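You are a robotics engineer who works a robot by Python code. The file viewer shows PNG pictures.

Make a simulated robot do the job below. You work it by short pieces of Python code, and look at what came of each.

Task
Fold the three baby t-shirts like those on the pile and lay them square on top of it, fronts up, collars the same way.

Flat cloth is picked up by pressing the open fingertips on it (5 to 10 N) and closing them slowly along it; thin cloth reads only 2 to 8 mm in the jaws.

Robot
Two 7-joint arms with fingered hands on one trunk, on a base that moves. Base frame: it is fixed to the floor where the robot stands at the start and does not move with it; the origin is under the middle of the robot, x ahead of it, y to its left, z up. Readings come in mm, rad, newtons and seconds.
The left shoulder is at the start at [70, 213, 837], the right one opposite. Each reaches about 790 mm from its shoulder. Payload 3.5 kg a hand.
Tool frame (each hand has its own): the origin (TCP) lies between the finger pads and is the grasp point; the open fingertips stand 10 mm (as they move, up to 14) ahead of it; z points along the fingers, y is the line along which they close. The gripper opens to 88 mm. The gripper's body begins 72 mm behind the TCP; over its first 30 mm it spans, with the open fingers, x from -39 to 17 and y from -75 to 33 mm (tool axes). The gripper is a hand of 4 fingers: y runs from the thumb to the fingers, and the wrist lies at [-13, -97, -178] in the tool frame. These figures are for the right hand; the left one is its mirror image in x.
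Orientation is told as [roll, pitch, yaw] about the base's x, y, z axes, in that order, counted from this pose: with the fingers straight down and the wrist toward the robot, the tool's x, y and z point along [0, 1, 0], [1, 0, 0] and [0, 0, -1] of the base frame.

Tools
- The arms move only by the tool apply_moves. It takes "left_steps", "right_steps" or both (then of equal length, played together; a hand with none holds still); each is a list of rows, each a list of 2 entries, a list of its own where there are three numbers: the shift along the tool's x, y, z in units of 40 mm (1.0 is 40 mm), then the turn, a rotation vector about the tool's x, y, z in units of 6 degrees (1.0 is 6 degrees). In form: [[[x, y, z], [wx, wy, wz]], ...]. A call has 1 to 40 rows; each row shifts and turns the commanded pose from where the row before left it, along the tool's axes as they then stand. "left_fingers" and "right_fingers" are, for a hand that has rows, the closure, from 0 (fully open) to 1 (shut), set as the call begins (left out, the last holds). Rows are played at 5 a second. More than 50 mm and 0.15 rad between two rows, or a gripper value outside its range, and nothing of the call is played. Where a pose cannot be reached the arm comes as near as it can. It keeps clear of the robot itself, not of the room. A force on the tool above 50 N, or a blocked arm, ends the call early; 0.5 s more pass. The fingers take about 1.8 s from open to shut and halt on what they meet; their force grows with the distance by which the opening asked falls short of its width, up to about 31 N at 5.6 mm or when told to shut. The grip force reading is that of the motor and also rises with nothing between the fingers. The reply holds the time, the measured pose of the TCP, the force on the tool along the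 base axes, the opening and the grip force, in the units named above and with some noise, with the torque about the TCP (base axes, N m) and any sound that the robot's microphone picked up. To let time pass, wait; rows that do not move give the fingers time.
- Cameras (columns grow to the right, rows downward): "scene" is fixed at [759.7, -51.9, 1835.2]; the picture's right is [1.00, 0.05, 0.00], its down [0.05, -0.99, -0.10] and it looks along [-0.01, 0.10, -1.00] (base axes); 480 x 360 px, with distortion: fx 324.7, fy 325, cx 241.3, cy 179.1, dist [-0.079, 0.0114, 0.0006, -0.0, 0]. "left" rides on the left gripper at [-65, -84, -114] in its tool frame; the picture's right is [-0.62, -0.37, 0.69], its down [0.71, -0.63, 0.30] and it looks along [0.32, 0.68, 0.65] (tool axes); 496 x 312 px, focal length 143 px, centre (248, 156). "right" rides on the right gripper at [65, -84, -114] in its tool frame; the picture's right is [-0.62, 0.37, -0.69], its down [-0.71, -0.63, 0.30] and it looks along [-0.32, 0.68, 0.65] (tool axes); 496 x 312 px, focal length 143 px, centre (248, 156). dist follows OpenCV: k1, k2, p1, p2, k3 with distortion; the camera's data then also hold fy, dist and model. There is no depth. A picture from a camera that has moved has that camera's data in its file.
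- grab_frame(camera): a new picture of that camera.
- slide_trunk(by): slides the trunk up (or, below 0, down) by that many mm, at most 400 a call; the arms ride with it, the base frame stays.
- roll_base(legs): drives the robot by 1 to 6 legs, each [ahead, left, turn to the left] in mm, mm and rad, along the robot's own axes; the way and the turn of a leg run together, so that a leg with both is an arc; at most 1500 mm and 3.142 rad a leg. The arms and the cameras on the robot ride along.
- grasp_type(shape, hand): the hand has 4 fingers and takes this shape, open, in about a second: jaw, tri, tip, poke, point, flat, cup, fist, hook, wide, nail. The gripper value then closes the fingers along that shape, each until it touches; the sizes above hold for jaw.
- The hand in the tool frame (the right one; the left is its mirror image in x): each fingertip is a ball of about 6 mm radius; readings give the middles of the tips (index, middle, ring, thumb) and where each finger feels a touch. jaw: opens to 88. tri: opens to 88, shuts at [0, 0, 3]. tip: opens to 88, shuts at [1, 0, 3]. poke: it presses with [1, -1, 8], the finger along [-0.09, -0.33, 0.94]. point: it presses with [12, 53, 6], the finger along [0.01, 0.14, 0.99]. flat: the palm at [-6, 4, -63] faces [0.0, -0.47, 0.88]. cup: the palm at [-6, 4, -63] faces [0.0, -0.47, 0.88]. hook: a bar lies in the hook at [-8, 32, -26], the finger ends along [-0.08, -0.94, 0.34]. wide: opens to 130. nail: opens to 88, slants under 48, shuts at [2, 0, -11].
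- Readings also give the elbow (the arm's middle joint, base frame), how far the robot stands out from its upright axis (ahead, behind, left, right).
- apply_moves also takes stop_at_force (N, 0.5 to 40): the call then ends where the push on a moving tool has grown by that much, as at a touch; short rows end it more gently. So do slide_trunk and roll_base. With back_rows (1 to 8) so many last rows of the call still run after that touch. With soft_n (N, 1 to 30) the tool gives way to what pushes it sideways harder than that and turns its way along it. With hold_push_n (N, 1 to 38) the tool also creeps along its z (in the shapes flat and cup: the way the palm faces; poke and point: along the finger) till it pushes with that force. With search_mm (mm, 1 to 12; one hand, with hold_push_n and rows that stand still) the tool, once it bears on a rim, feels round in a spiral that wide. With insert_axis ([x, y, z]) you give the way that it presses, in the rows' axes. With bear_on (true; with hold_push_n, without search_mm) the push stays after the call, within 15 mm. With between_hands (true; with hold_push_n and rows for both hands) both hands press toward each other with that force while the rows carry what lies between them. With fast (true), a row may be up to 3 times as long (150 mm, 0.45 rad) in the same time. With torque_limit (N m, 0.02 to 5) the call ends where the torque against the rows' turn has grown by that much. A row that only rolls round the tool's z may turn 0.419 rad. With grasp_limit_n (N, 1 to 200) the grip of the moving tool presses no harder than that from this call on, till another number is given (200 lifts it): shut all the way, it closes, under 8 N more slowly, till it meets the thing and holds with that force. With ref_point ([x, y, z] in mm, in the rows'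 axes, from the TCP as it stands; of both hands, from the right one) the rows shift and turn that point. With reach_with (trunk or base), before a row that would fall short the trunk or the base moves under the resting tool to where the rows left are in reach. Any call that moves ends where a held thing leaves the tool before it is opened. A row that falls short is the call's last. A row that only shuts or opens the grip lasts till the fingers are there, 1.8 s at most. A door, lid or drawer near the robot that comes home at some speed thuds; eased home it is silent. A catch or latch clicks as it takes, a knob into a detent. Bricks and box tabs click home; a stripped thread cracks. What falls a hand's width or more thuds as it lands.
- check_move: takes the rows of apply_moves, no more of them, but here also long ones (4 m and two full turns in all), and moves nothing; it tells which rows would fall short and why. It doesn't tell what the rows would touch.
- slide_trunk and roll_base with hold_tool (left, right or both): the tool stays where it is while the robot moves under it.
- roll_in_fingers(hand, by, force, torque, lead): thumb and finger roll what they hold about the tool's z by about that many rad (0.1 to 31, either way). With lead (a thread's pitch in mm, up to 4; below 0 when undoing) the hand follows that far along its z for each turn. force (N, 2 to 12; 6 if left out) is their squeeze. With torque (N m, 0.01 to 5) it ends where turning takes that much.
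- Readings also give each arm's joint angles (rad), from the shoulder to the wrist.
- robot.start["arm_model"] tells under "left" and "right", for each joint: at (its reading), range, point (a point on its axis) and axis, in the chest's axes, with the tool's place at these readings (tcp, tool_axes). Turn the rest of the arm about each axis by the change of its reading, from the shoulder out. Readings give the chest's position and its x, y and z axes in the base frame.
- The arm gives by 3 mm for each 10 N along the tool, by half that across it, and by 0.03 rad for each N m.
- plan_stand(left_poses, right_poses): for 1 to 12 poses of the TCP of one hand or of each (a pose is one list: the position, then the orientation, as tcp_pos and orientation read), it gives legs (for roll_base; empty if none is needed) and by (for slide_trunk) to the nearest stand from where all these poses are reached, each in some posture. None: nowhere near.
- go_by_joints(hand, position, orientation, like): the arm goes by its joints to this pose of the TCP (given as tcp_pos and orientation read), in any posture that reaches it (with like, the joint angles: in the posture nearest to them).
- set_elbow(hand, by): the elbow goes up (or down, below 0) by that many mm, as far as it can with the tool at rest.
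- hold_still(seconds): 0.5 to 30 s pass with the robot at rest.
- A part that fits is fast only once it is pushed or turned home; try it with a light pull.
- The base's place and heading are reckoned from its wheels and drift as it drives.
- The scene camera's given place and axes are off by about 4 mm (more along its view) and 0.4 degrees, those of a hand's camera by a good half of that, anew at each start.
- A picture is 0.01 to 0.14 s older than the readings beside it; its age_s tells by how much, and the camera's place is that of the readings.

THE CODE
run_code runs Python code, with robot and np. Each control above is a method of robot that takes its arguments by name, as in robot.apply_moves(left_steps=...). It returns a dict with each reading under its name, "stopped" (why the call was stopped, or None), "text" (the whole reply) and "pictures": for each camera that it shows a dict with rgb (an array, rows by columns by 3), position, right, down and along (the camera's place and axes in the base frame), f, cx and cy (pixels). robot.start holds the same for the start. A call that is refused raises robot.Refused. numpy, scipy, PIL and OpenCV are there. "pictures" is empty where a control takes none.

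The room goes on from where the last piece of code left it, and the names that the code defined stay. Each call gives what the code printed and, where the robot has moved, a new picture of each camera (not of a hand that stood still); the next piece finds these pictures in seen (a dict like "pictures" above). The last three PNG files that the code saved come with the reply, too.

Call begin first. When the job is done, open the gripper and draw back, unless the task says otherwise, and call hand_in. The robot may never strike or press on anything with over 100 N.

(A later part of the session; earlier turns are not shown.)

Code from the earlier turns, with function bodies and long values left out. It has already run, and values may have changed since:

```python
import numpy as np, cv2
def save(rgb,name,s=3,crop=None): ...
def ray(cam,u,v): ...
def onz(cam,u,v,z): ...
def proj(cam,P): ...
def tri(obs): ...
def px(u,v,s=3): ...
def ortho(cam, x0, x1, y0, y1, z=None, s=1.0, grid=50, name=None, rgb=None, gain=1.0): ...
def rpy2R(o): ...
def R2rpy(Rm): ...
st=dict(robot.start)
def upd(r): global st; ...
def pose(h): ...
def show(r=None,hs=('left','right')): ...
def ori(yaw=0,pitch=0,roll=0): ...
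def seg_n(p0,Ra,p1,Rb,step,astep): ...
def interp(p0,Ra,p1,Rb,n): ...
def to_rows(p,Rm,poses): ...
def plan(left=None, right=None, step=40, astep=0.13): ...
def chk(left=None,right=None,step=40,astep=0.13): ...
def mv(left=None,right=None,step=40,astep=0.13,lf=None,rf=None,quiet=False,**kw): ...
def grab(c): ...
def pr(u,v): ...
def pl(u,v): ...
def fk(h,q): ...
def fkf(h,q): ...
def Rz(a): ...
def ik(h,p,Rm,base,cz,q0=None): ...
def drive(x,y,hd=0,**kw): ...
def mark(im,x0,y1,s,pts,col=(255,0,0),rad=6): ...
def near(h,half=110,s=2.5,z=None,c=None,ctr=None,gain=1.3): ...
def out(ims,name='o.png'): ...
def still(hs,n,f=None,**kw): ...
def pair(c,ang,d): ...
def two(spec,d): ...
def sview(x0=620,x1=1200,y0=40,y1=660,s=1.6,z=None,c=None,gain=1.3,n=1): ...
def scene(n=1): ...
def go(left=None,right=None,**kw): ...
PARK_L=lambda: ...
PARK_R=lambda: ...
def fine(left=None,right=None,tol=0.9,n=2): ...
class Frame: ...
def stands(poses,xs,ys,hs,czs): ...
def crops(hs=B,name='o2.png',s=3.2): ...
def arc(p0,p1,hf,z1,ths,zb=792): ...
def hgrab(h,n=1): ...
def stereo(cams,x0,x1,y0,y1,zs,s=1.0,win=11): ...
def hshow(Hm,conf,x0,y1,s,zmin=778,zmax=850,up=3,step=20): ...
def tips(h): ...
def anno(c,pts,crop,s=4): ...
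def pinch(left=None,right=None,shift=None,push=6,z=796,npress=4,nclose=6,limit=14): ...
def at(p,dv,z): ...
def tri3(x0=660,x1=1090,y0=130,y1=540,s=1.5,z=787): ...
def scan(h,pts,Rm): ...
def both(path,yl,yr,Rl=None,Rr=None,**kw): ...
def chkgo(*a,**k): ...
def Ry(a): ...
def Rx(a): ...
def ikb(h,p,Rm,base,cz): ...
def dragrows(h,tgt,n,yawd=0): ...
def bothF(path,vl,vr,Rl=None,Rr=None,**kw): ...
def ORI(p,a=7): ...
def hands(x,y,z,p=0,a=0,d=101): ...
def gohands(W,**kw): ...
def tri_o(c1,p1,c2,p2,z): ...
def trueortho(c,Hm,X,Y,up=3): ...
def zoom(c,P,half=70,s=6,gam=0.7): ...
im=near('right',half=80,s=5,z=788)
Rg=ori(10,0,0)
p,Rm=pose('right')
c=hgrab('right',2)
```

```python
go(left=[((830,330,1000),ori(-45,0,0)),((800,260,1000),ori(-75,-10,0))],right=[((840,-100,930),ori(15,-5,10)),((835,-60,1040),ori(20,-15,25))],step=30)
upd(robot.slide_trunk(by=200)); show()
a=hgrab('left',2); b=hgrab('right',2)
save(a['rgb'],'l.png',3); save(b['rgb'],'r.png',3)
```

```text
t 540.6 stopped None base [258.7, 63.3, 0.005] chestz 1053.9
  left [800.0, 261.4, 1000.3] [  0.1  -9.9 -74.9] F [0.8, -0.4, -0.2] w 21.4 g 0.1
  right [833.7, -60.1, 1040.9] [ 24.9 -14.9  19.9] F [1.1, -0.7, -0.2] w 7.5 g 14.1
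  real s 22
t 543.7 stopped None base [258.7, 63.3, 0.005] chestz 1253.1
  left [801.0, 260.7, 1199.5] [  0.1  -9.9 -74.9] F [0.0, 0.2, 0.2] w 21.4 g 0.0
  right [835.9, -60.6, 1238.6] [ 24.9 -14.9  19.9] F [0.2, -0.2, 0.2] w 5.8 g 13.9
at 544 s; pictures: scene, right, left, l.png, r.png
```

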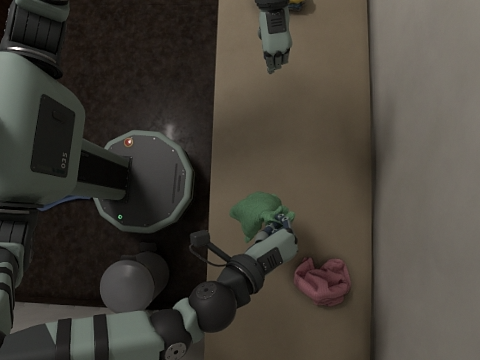

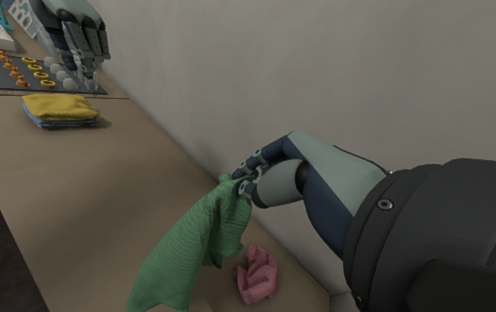

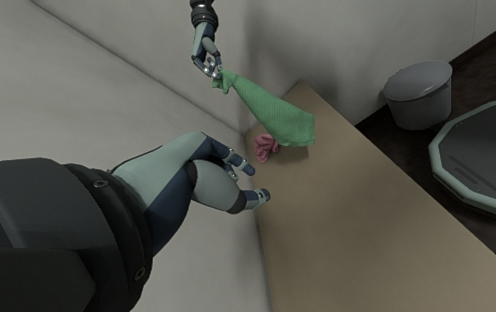

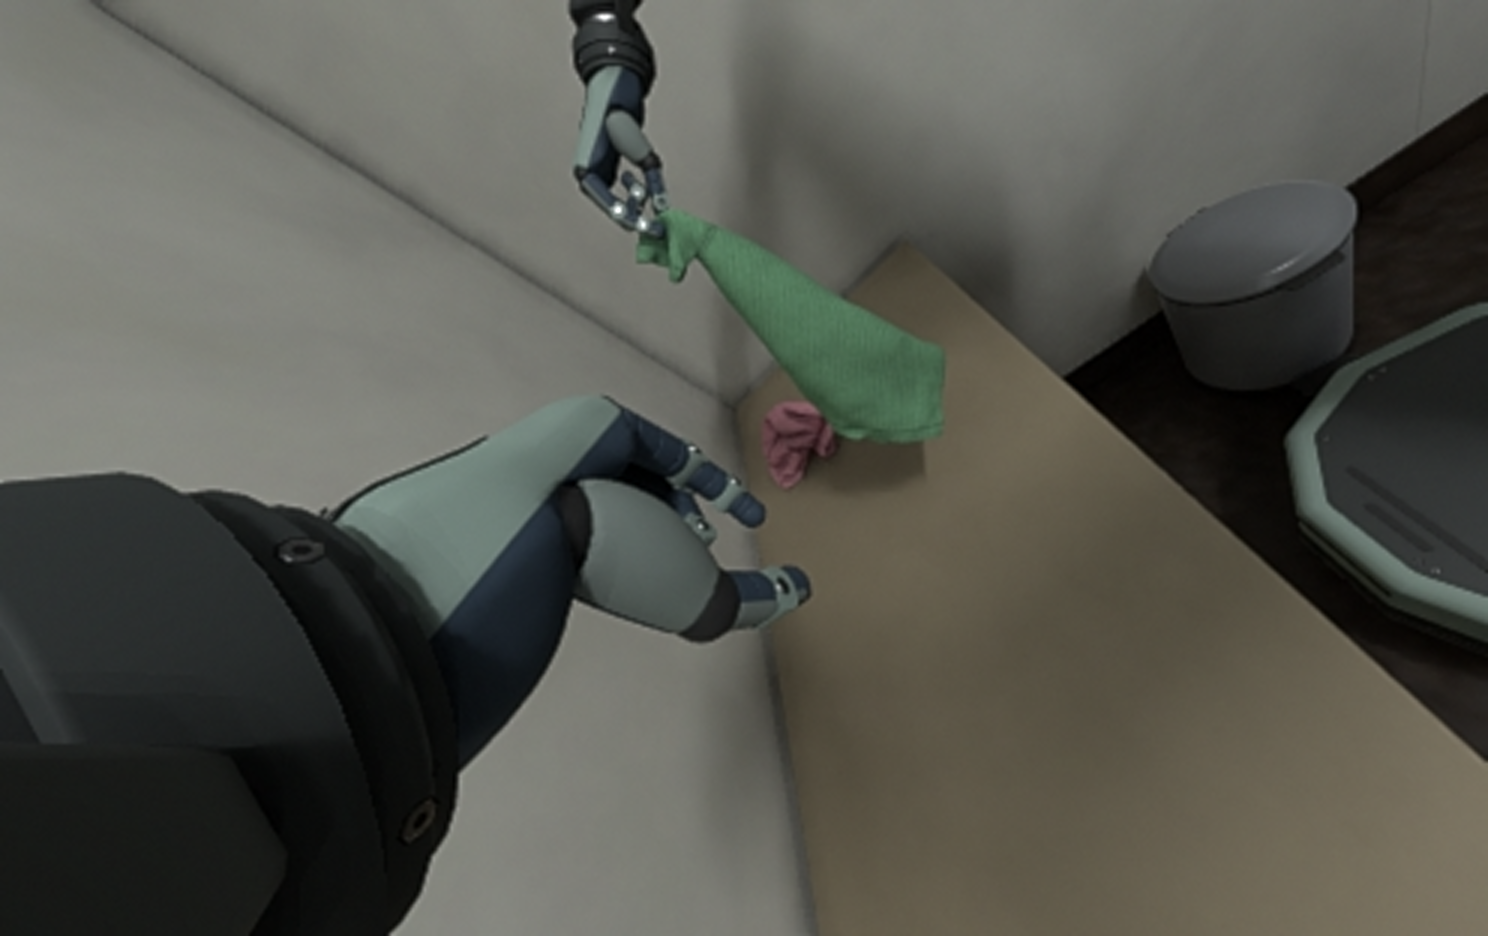

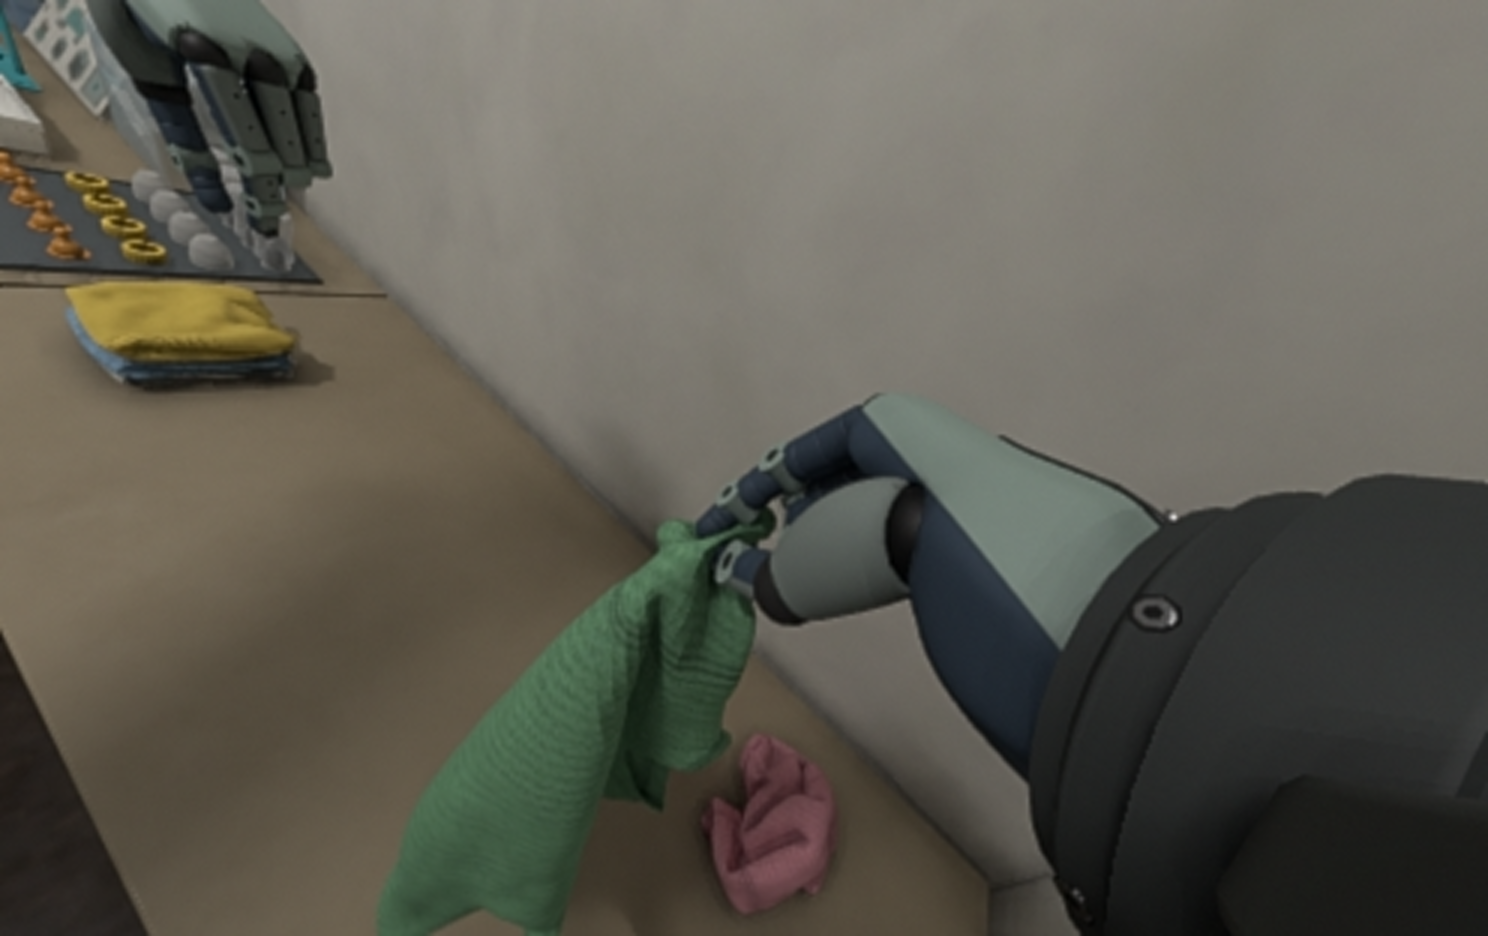

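```python
import cv2
def upright(c,P,hw=150,hh=280,s=2,gain=1.5,ticks=True):
    P=np.array(P,float); C=np.array(c['position'],float)
    d=P-C; d[2]=0; d/=np.linalg.norm(d)
    r=np.array([d[1],-d[0],0.]); up=np.array([0,0,1.])
    us=np.arange(-hw,hw,1/s); vs=np.arange(hh,-hh,-1/s)
    U,V=np.meshgrid(us,vs)
    Q=P+U[...,None]*r+V[...,None]*up-C
    zc=Q@np.array(c['along']); xc=Q@np.array(c['right']); yc=Q@np.array(c['down'])
    zc=np.where(zc>1,zc,np.nan)
    mx=np.nan_to_num(c['cx']+c['f']*xc/zc,nan=-10).astype(np.float32); my=np.nan_to_num(c['cy']+c['f']*yc/zc,nan=-10).astype(np.float32)
    im=cv2.remap(np.clip(c['rgb'].astype(np.float32)*gain,0,255).astype(np.uint8),mx,my,cv2.INTER_CUBIC)
    im=np.ascontiguousarray(im)
    if ticks:
        for z in range(int((P[2]-hh)//50+1)*50,int(P[2]+hh),50):
            y=int((P[2]+hh-z)*s); cv2.line(im,(0,y),(12,y),(255,255,255),1); cv2.putText(im,str(z),(14,y+4),cv2.FONT_HERSHEY_SIMPLEX,0.4,(255,255,255),1)
    return im
ims=[]
P=(830,-60,1020)
go(left=[((790,170,1060),ori(-90,-25,0))])
a=hgrab('left',3); ims.append(upright(a,P,150,260,2))
b=hgrab('right',3); ims.append(upright(b,P,150,260,2))
out(ims)
print(a['position'])
```

```text
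t 547.4 stopped None base [258.7, 63.3, 0.007] chestz 1253.2
  left [787.9, 168.3, 1062.4] [ -0.1 -25.1 -89.8] F [0.8, -1.3, 0.2] w 21.4 g 0.0
  real s 8
[ 724.7  292.1 1128.2]
at 548 s; pictures: scene, left, o.png
```

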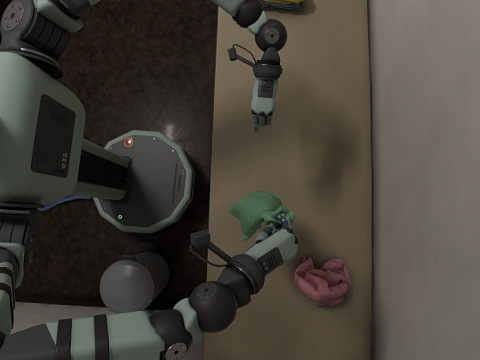

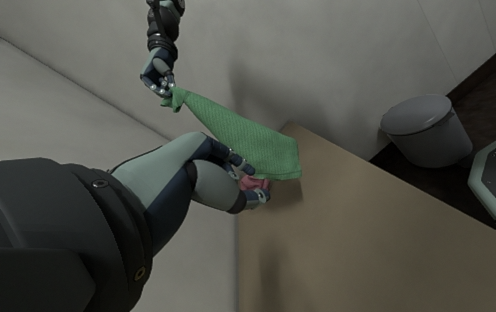

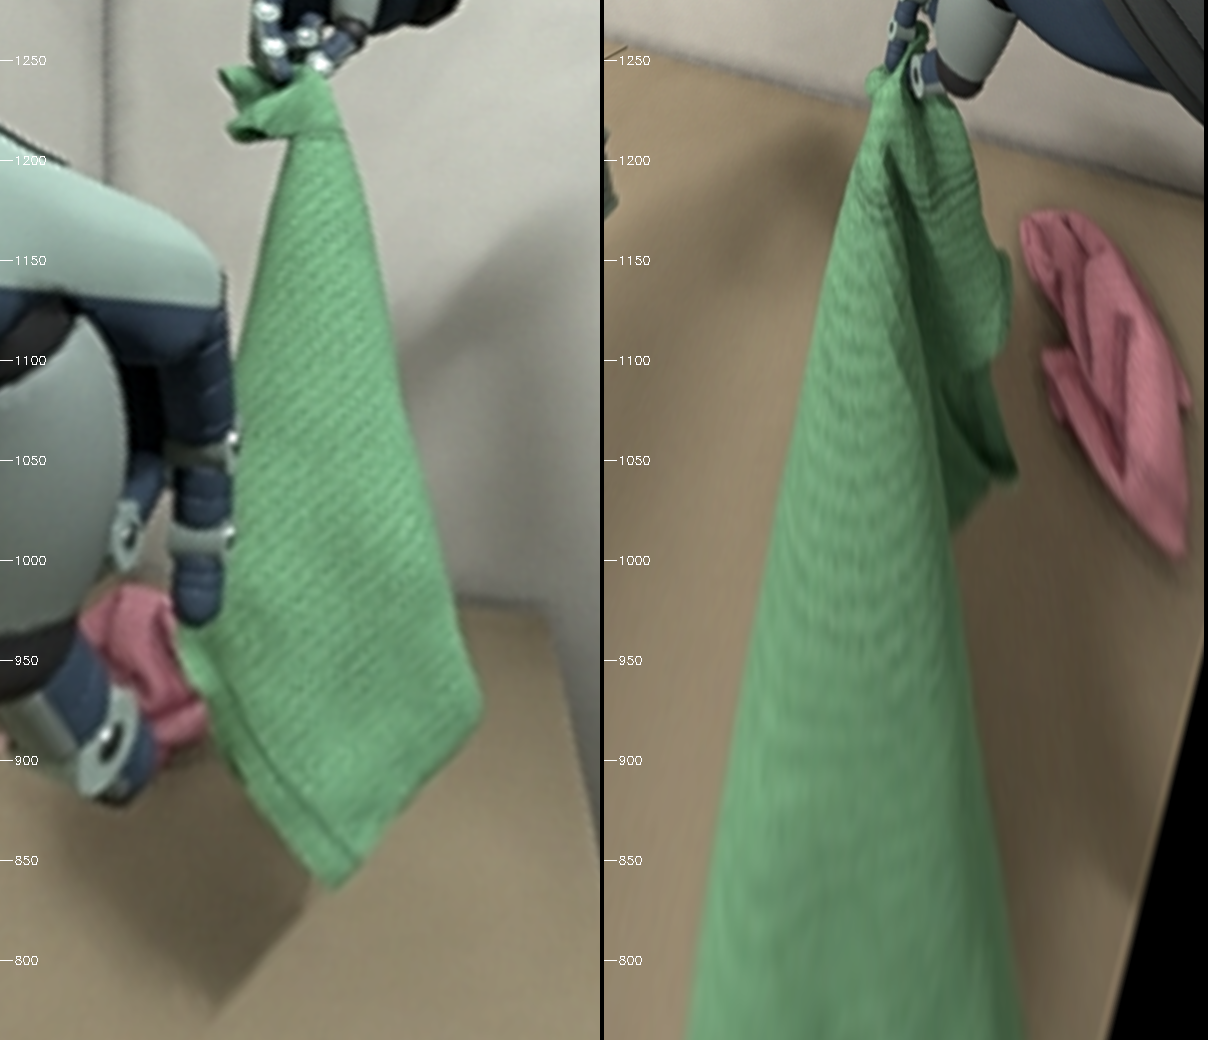

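```python
for yaw,pit,rol in [(-30,-15,25),(-50,-15,25),(-70,-15,25),(-70,0,0),(90,-15,25),(120,-15,25),(150,-15,10)]:
    try:
        print(yaw,pit,rol,chk(right=[((835,-60,1238),ori((20+yaw)/2,pit,rol)),((835,-60,1238),ori(yaw,pit,rol))]))
    except Exception as e: print(yaw,'ERR',str(e)[:200])
```

```text
-30 -15 25 {'stopped': None, 'text': 'every row is in reach\nright fingertips at the last pose, as now bent (base frame): [[840.0, -57.0, 1239.0], [810.0, -77.0, 1277.0], [801.0, -89.0, 1276.0], [830.0, -64.0, 1236.0]]', 'every row is in reach': '', 'right fingertips at the last pose, as now bent (base frame)': [[840.0, -57.0, 1239.0], [810.0, -77.0, 1277.0], [801.0, -89.0, 1276.0], [830.0, -64.0, 1236.0]], 'pictures': {}}
-50 -15 25 {'stopped': None, 'text': 'every row is in reach\nright fingertips at the last pose, as now bent (base frame): [[841.0, -59.0, 1239.0], [805.0, -67.0, 1277.0], [793.0, -76.0, 1276.0], [829.0, -62.0, 1236.0]]', 'every row is in reach': '', 'right fingertips at the last pose, as now bent (base frame)': [[841.0, -59.0, 1239.0], [805.0, -67.0, 1277.0], [793.0, -76.0, 1276.0], [829.0, -62.0, 1236.0]], 'pictures': {}}
-70 -15 25 {'stopped': None, 'text': 'every row is in reach\nright fingertips at the last pose, as now bent (base frame): [[841.0, -61.0, 1240.0], [805.0, -57.0, 1278.0], [790.0, -61.0, 1277.0], [828.0, -60.0, 1236.0]]', 'every row is in reach': '', 'right fingertips at the last pose, as now bent (base frame)': [[841.0, -61.0, 1240.0], [805.0, -57.0, 1278.0], [790.0, -61.0, 1277.0], [828.0, -60.0, 1236.0]], 'pictures': {}}
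-70 0 0 {'stopped': None, 'text': "right hand would fall short: row 14, 15 (row 14: the arm would meet the robot's body; short by 0.0 mm and 0.105 rad; the last pose is in reach with the trunk moved by -100.0 mm; with reach_with the robot looks for a place from which the rows are in reach)\nright fingertips at the last pose, as now bent (base frame): [[841.0, -62.0, 1236.0], [827.0, -60.0, 1287.0], [813.0, -63.0, 1293.0], [828.0, -60.0, 1239.0]]", 'right hand would fall short': "row 14, 15 (row 14: the arm would meet the robot's body; short by 0.0 mm and 0.105 rad; the last pose is in reach with the trunk moved by -100.0 mm; with reach_with the robot looks for a place from which the rows are in reach)", 'right fingertips at the last pose, as now bent (base frame)': [[841.0, -62.0, 1236.0], [827.0, -60.0, 1287.0], [813.0, -63.0, 1293.0], [828.0, -60.0, 1239.0]], 'pictures': {}}
90 -15 25 {'stopped': None, 'text': "right hand would fall short: row 9, 10 (row 9: the arm would meet the robot's body; short by 0.0 mm and 0.052 rad; no clear posture reaches the last pose from here; it does with the base 100.0 mm ahead and 0.0 to the left; it does with the tool turned by [0.332, -0.314, -0.244] rad about the base axes; with reach_with the robot looks for a place from which the rows are in reach)\nright fingertips at the last pose, as now bent (base frame): [[829.0, -56.0, 1239.0], [861.0, -72.0, 1277.0], [877.0, -74.0, 1277.0], [840.0, -61.0, 1236.0]]", 'right hand would fall short': "row 9, 10 (row 9: the arm would meet the robot's body; short by 0.0 mm and 0.052 rad; no clear posture reaches the last pose from here; it does with the base 100.0 mm ahead and 0.0 to the left; it does with the tool turned by [0.332, -0.314, -0.244] rad about the base axes; with reach_with the robot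 looks for a place from which the rows are in reach)", 'right fingertips at the last pose, as now bent (base frame)': [[829.0, -56.0, 1239.0], [861.0, -72.0, 1277.0], [877.0, -74.0, 1277.0], [840.0, -61.0, 1236.0]], 'pictures': {}}
120 -15 25 {'stopped': None, 'text': "right hand would fall short: row 9, 10, 11, 12, 13, 14 (row 9: the arm would meet the robot's body; short by 0.0 mm and 0.087 rad; no clear posture reaches the last pose from here; it does with the base 200.0 mm ahead and 0.0 to the left; with reach_with the robot looks for a place from which the rows are in reach)\nright fingertips at the last pose, as now bent (base frame): [[828.0, -59.0, 1240.0], [864.0, -57.0, 1278.0], [878.0, -51.0, 1277.0], [840.0, -58.0, 1236.0]]", 'right hand would fall short': "row 9, 10, 11, 12, 13, 14 (row 9: the arm would meet the robot's body; short by 0.0 mm and 0.087 rad; no clear posture reaches the last pose from here; it does with the base 200.0 mm ahead and 0.0 to the left; with reach_with the robot looks for a place from which the rows are in reach)", 'right fingertips at the last pose, as now bent (base frame)': [[828.0, -59.0, 1240.0], [864.0, -57.0, 1278.0], [878.0, -51.0, 1277.0], [840.0, -58.0, 1236.0]], 'pictures': {}}
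150 -15 10 {'stopped': None, 'text': "right hand would fall short: row 11, 12, 13, 14, 15, 16, 17, 18 (row 11: the arm would meet the robot's body; short by 0.0 mm and 0.07 rad; no clear posture reaches the last pose from here; it does with the base 200.0 mm ahead and 0.0 to the left; with reach_with the robot looks for a place from which the rows are in reach)\nright fingertips at the last pose, as now bent (base frame): [[828.0, -62.0, 1238.0], [854.0, -53.0, 1283.0], [864.0, -42.0, 1286.0], [839.0, -55.0, 1237.0]]", 'right hand would fall short': "row 11, 12, 13, 14, 15, 16, 17, 18 (row 11: the arm would meet the robot's body; short by 0.0 mm and 0.07 rad; no clear posture reaches the last pose from here; it does with the base 200.0 mm ahead and 0.0 to the left; with reach_with the robot looks for a place from which the rows are in reach)", 'right fingertips at the last pose, as now bent (base frame)': [[828.0, -62.0, 1238.0], [854.0, -53.0, 1283.0], [864.0, -42.0, 1286.0], [839.0, -55.0, 1237.0]], 'pictures': {}}
at 549 s; pictures: scene
```

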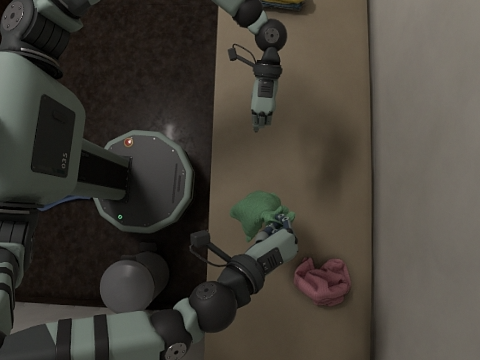

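```python
go(left=[((740,160,1080),ori(-70,-25,0)),((730,120,1080),ori(-55,-30,0))],right=[((880,-100,1238),ori(-25,-15,25)),((900,-120,1238),ori(-65,-15,25))],astep=0.09)
still(('left',),5)
P=(900,-120,1020)
a=hgrab('left',3); ims=[upright(a,P,170,260,2)]
out(ims)
print(a['position'])
```

```text
t 553.1 stopped None base [258.7, 63.3, 0.005] chestz 1254.9
  left [730.3, 121.1, 1078.4] [ -0.1 -30.2 -55.1] F [-0.3, -0.2, 0.6] w 21.4 g 0.1
  right [900.7, -119.6, 1236.8] [ 25.4 -15.  -64.8] F [0.4, -0.2, -0.5] w 5.7 g 13.2
  real s 30
[ 604.5  191.7 1135.4]
at 555 s; pictures: scene, right, left, o.png
```

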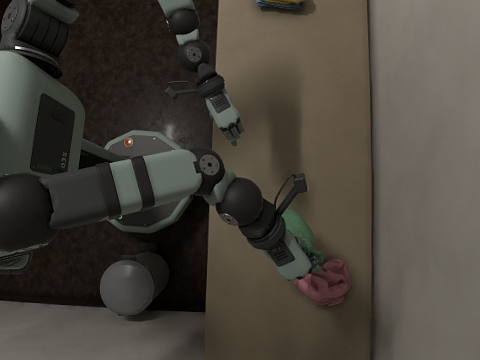

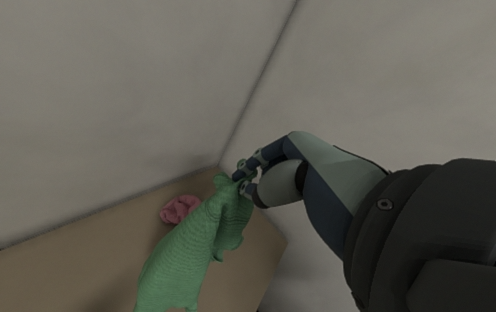

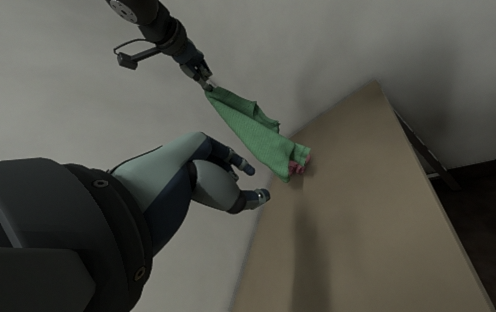

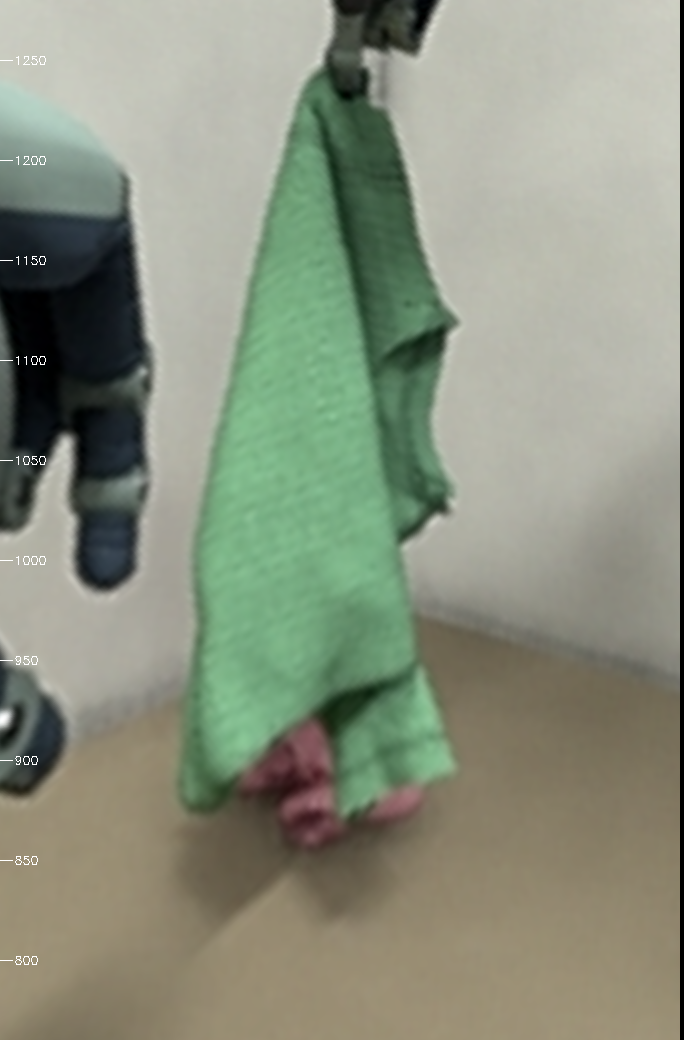

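```python
go(left=[((760,-30,1060),ori(-35,-30,0))])
P=(890,-140,1040)
a=hgrab('left',4); ims=[upright(a,P,130,220,3,gain=1.7)]
out(ims)
print(a['position'])
```

```text
t 556.4 stopped None base [258.7, 63.3, 0.005] chestz 1255.4
  left [760.2, -30.4, 1058.6] [  0.2 -30.  -35.1] F [-0.1, -0.4, -0.3] w 21.4 g 0.2
  real s 10
[ 617.4   -8.5 1115.5]
at 557 s; pictures: scene, left, o.png
```

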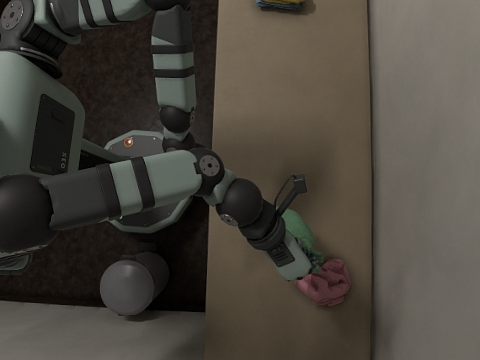

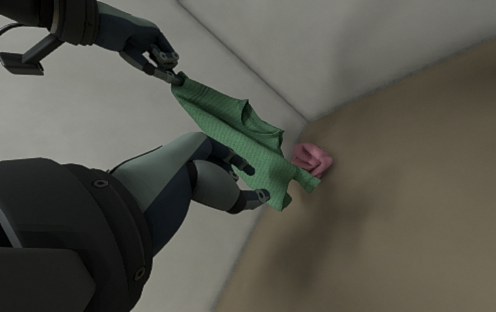

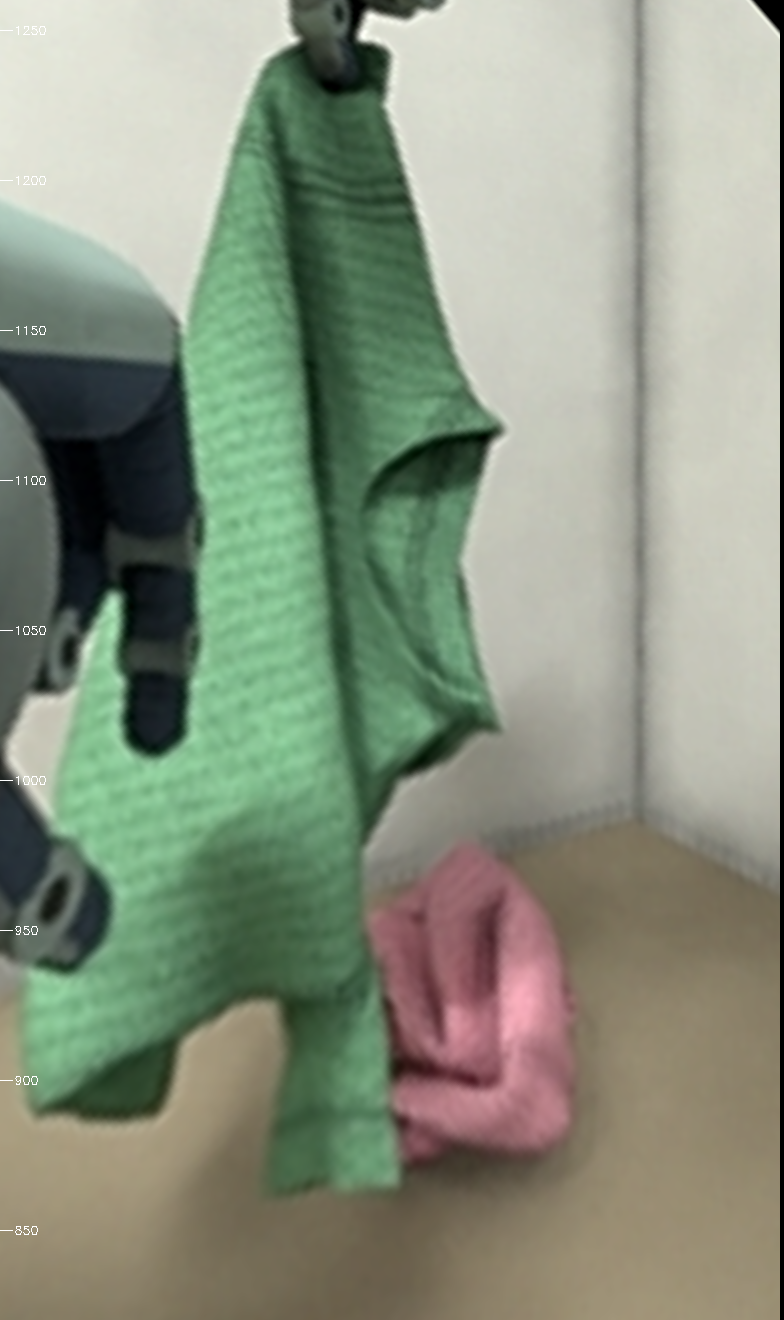

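```python
go(left=[((740,160,1080),ori(-60,-25,0)),((800,260,1080),ori(-80,-25,0)),((830,260,1060),ori(-100,-25,0))],
   right=[((880,-100,1238),ori(-45,-15,25)),((820,-40,1238),ori(10,-15,25)),((790,0,1238),ori(60,-15,25))],astep=0.09)
drive(258,315,0)
still(('left',),4)
p=pose('right')[0]
P=(p[0],p[1],1020)
a=hgrab('left',3); ims=[upright(a,P,170,260,2)]
out(ims)
print(a['position'],p)
```

```text
t 563.3 stopped None base [258.7, 63.3, 0.005] chestz 1254.3
  left [830.6, 260.6, 1060.4] [  -0.3  -25.  -100. ] F [0.1, -0.3, -0.4] w 21.4 g 0.0
  right [789.2, 0.7, 1238.8] [ 25.1 -14.8  59.9] F [0.2, 0.1, 0.1] w 5.7 g 13.8
  real s 40
base [260.5, 319.3, 0.003] None
[ 790.5  649.2 1128.6] [ 789.8  255.4 1238.6]
at 567 s; pictures: scene, right, left, o.png
```

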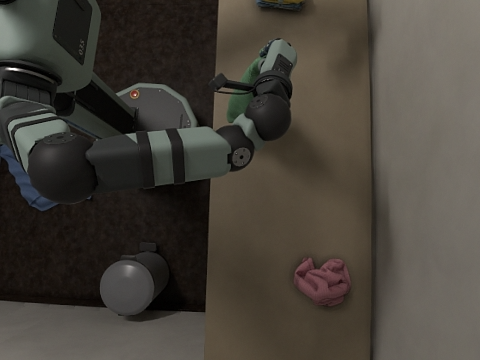

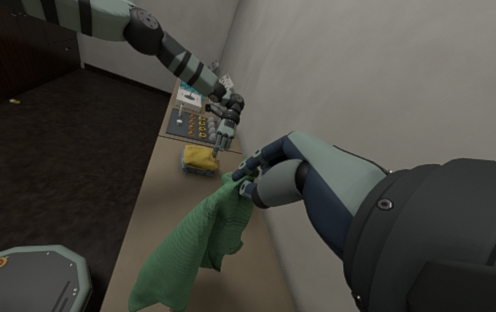

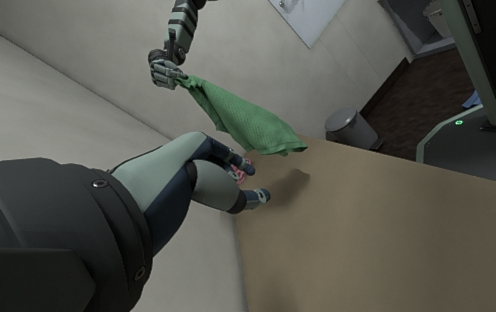

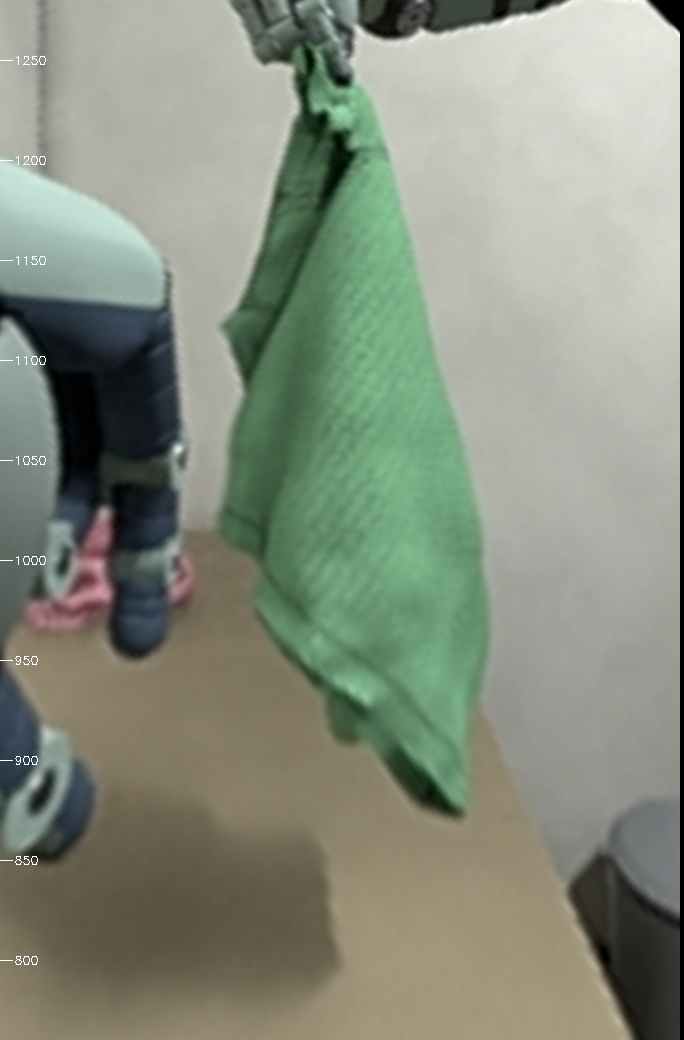

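```python
for W in [[((900,470,1050),ori(-120,-20,0)),((960,400,1040),ori(-140,-20,0))],[((900,470,1050),ori(-120,-10,0)),((980,350,1040),ori(-160,-10,0))]]:
    print(chk(left=W)['text'][:300])
```

```text
left hand would fall short: row 1, 2, 3, 4, 5, 6 (row 1: the arm is stretched; short by 6.0 mm and 0.017 rad; no clear posture reaches the last pose from here; it does with the base 300.0 mm ahead and 0.0 to the left; with reach_with the robot looks for a place from which the rows are in reach)
left
left hand would fall short: row 2, 3, 4, 5, 6, 7, 8, 9, 10 (row 2: the arm is stretched; short by 16.0 mm and 0.087 rad; no clear posture reaches the last pose from here; it does with the base 300.0 mm ahead and 0.0 to the left; with reach_with the robot looks for a place from which the rows are in
at 570 s; pictures: scene
```

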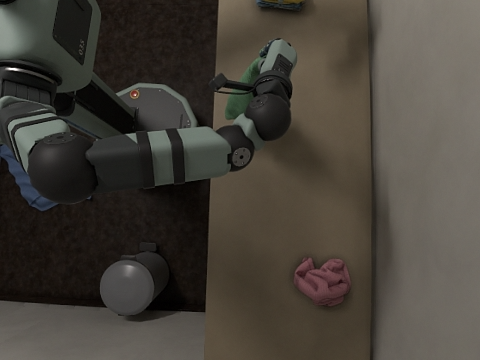

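```python
p=pose('right')[0]; print(p, st['right_joints'] if 'right_joints' in st else [k for k in st])
for (x,y) in [(700,150),(700,220),(740,100),(660,150)]:
  for yaw,pit,rol in [(100,-15,25),(125,-15,10),(145,0,0),(125,-25,0)]:
    t=chk(right=[((x,y,1238),ori(80,-15,25)),((x,y,1238),ori(yaw,pit,rol))])['text']
    print(x,y,yaw,pit,rol,t.split('\n')[0][:130])
```

```text
[ 789.8  255.4 1238.6] ['stopped', 'text', 'time_s', 'left_tcp_pos', 'left_orientation', 'left_contact_force', 'left_ft_torque', 'left_width', 'left_grip_force', 'left_shape', 'left_fingertips', 'left_joint angles', 'left_elbow', 'right_tcp_pos', 'right_orientation', 'right_contact_force', 'right_ft_torque', 'right_width', 'right_grip_force', 'right_shape', 'right_fingertips', 'right_joint angles', 'right_elbow', 'trunk travel left (down, up)', 'robot x, y, heading', 'stands out', 'chest position', 'chest axes', 'pictures', 'arm_model', 'right hand out of reach, approached as far as the arm can', "right joints allow a turn about the tool's z of", "left joints allow a turn about the tool's z of", 'stopped in row 11 (right hand)', 'left_mean force', 'right_mean force']
700 150 100 -15 25 every row is in reach
700 150 125 -15 10 every row is in reach
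700 150 145 0 0 every row is in reach
700 150 125 -25 0 every row is in reach
700 220 100 -15 25 every row is in reach
700 220 125 -15 10 every row is in reach
700 220 145 0 0 every row is in reach
700 220 125 -25 0 every row is in reach
740 100 100 -15 25 every row is in reach
740 100 125 -15 10 every row is in reach
740 100 145 0 0 every row is in reach
740 100 125 -25 0 every row is in reach
660 150 100 -15 25 every row is in reach
660 150 125 -15 10 every row is in reach
660 150 145 0 0 every row is in reach
660 150 125 -25 0 every row is in reach
at 572 s; pictures: scene
```

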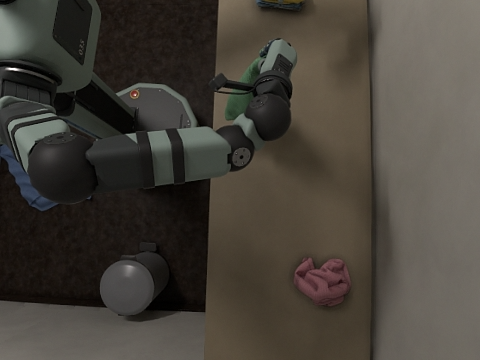

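```python
drive(370,319,0)
go(left=[((900,500,1060),ori(-90,-25,0)),((860,470,1050),ori(-85,-25,0))],right=[((820,190,1238),ori(90,-15,20)),((810,180,1238),ori(140,-5,5))],astep=0.09)
still(('left',),4)
p=pose('right')[0]
P=(p[0],p[1],1020)
a=hgrab('left',3); ims=[upright(a,P,170,260,2)]
out(ims)
print(a['position'],p)
```

```text
base [365.7, 319.7, 0.008] None
t 578.3 stopped None base [365.7, 319.7, 0.01] chestz 1254.2
  left [857.6, 471.2, 1051.3] [  0.5 -25.1 -85.3] F [0.5, 0.1, 0.3] w 21.4 g 0.1
  right [807.9, 180.4, 1239.4] [  5.2  -5.2 139.9] F [0.0, -1.4, -0.8] w 5.7 g 13.7
  real s 33
[ 782.7  589.2 1117.8] [ 807.6  180.7 1238.8]
at 580 s; pictures: scene, right, left, o.png
```

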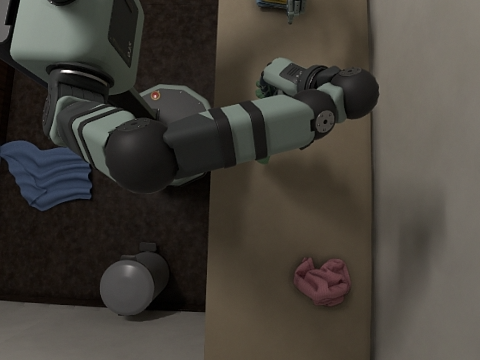

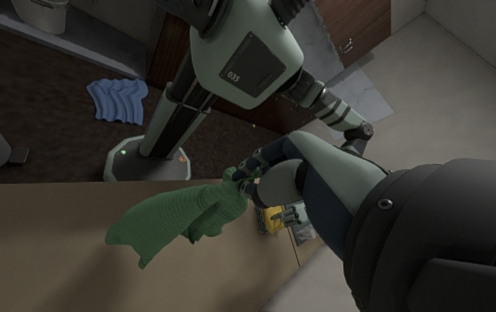

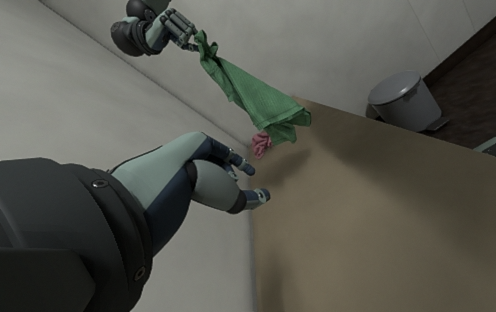

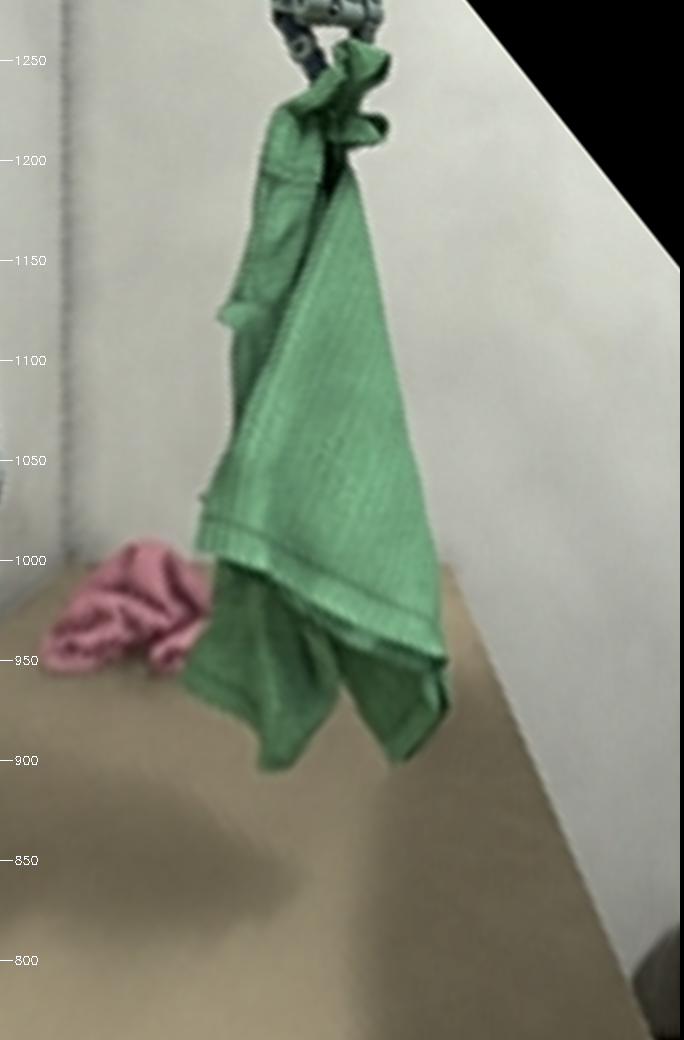

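```python
def upinv(c,P,px,py,hw,hh,s):
    P=np.array(P,float); C=np.array(c['position'],float)
    d=P-C; d[2]=0; d/=np.linalg.norm(d); r=np.array([d[1],-d[0],0.])
    Q=P+(px/s-hw)*r+(hh-py/s)*np.array([0,0,1.])
    return C,(Q-C)/np.linalg.norm(Q-C)
def raytri(rays):
    A=np.zeros((3,3)); b=np.zeros(3)
    for C,d in rays:
        M=np.eye(3)-np.outer(d,d); A+=M; b+=M@C
    X=np.linalg.solve(A,b)
    return X.round(1),[round(float(np.linalg.norm(np.cross(X-C,d))),1) for C,d in rays]
a1=a; P1=P
for yaw in (160,180,200):
    print(yaw,chk(right=[((810,180,1238),ori((140+yaw)/2,-5,5)),((810,180,1238),ori(yaw,0,0))])['text'].split('\n')[0][:200])
go(left=[((930,390,1040),ori(-115,-20,0))])
a2=hgrab('left',3)
out([upright(a1,P,170,260,2),upright(a2,P,170,260,2)])
print(a2['position'])
```

```text
160 every row is in reach
180 every row is in reach
200 every row is in reach
t 583.2 stopped None base [365.7, 319.6, 0.01] chestz 1254.0
  left [930.3, 389.7, 1039.1] [  -0.5  -20.  -114.7] F [1.2, 0.7, 0.1] w 21.4 g 0.1
  real s 22
[ 921.9  524.3 1118.1]
at 583 s; pictures: scene, left, o.png
```

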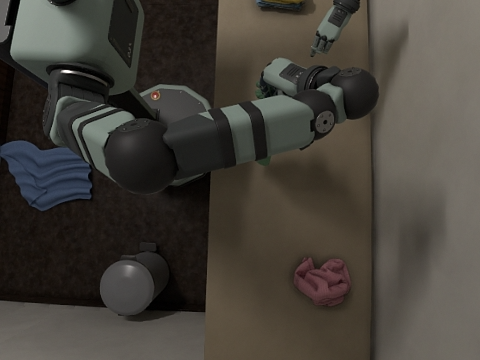

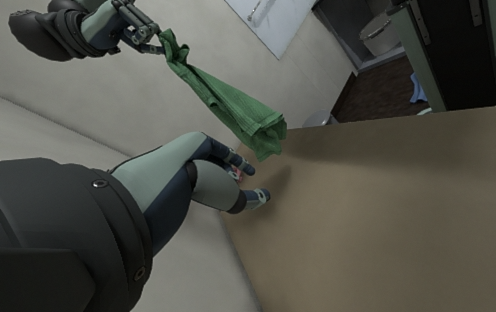

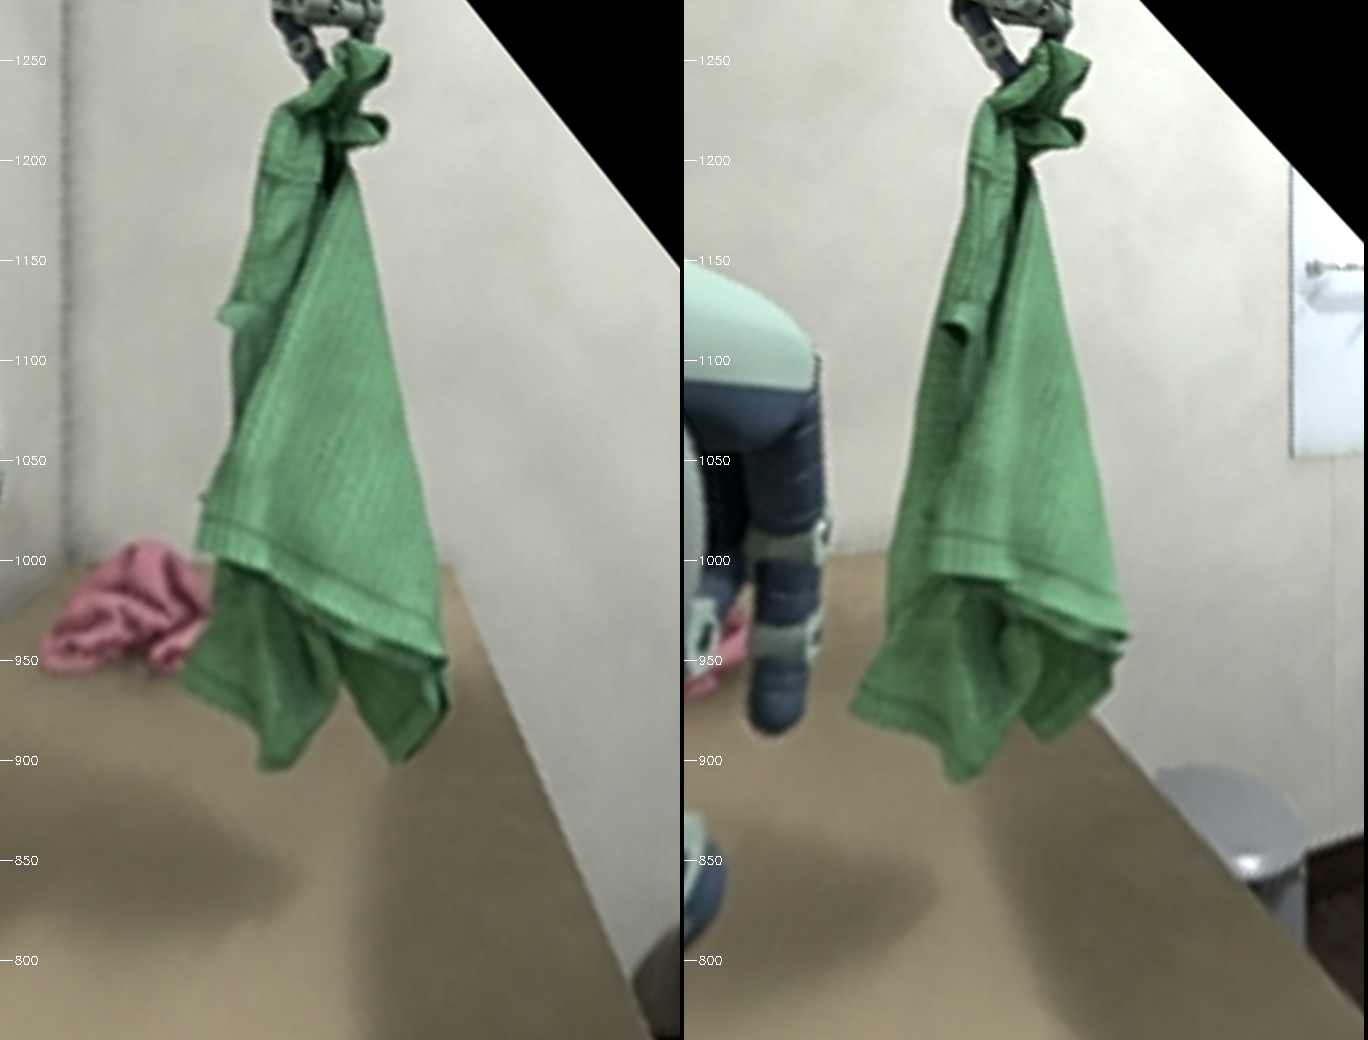

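```python
print(raytri([upinv(a1,P,198,552,170,260,2),upinv(a2,P,248,573,170,260,2)]))
print(raytri([upinv(a1,P,262,570,170,260,2),upinv(a2,P,1010-684,582,170,260,2)]))
print(raytri([upinv(a1,P,398,764,170,260,2),upinv(a2,P,1045-684,741,170,260,2)]))
go(left=[((880,470,1040),ori(-95,-20,0)),((860,440,1020),ori(-90,-25,0))],right=[((810,180,1238),ori(170,0,0)),((810,180,1238),ori(200,0,0))],astep=0.08)
print(st['right_elbow'])
still(('left',),4)
a1=hgrab('left',3)
go(left=[((790,400,1020),ori(-60,-25,0))])
a2=hgrab('left',3)
out([upright(a1,P,170,260,2),upright(a2,P,170,260,2)])
print(a1['position'],a2['position'])
```

```text
(array([ 865.7,  239.3, 1019.1]), [0.2, 0.2])
(array([ 836.2,  248.9, 1015.1]), [0.2, 0.2])
(array([777.8, 129.6, 873.8]), [2.0, 2.0])
t 588.2 stopped None base [365.7, 319.7, 0.01] chestz 1253.6
  left [859.8, 441.6, 1019.4] [  0.3 -25.  -90.4] F [-0.6, 0.8, 0.7] w 21.4 g 0.1
  right [811.5, 178.4, 1237.7] [ 1.0e-01  2.0e-01 -1.6e+02] F [-0.6, 0.1, -0.3] w 5.7 g 14.3
  real s 34
[643.3, 98.7, 1468.5]
t 590.9 stopped None base [365.7, 319.7, 0.01] chestz 1253.6
  left [789.3, 398.6, 1020.3] [ -0.2 -25.1 -59.7] F [0.2, -0.3, 0.0] w 21.4 g 0.1
  real s 13
[ 796.   565.  1087.9] [ 672.8  474.6 1087.8]
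at 591 s; pictures: scene, right, left, o.png
```

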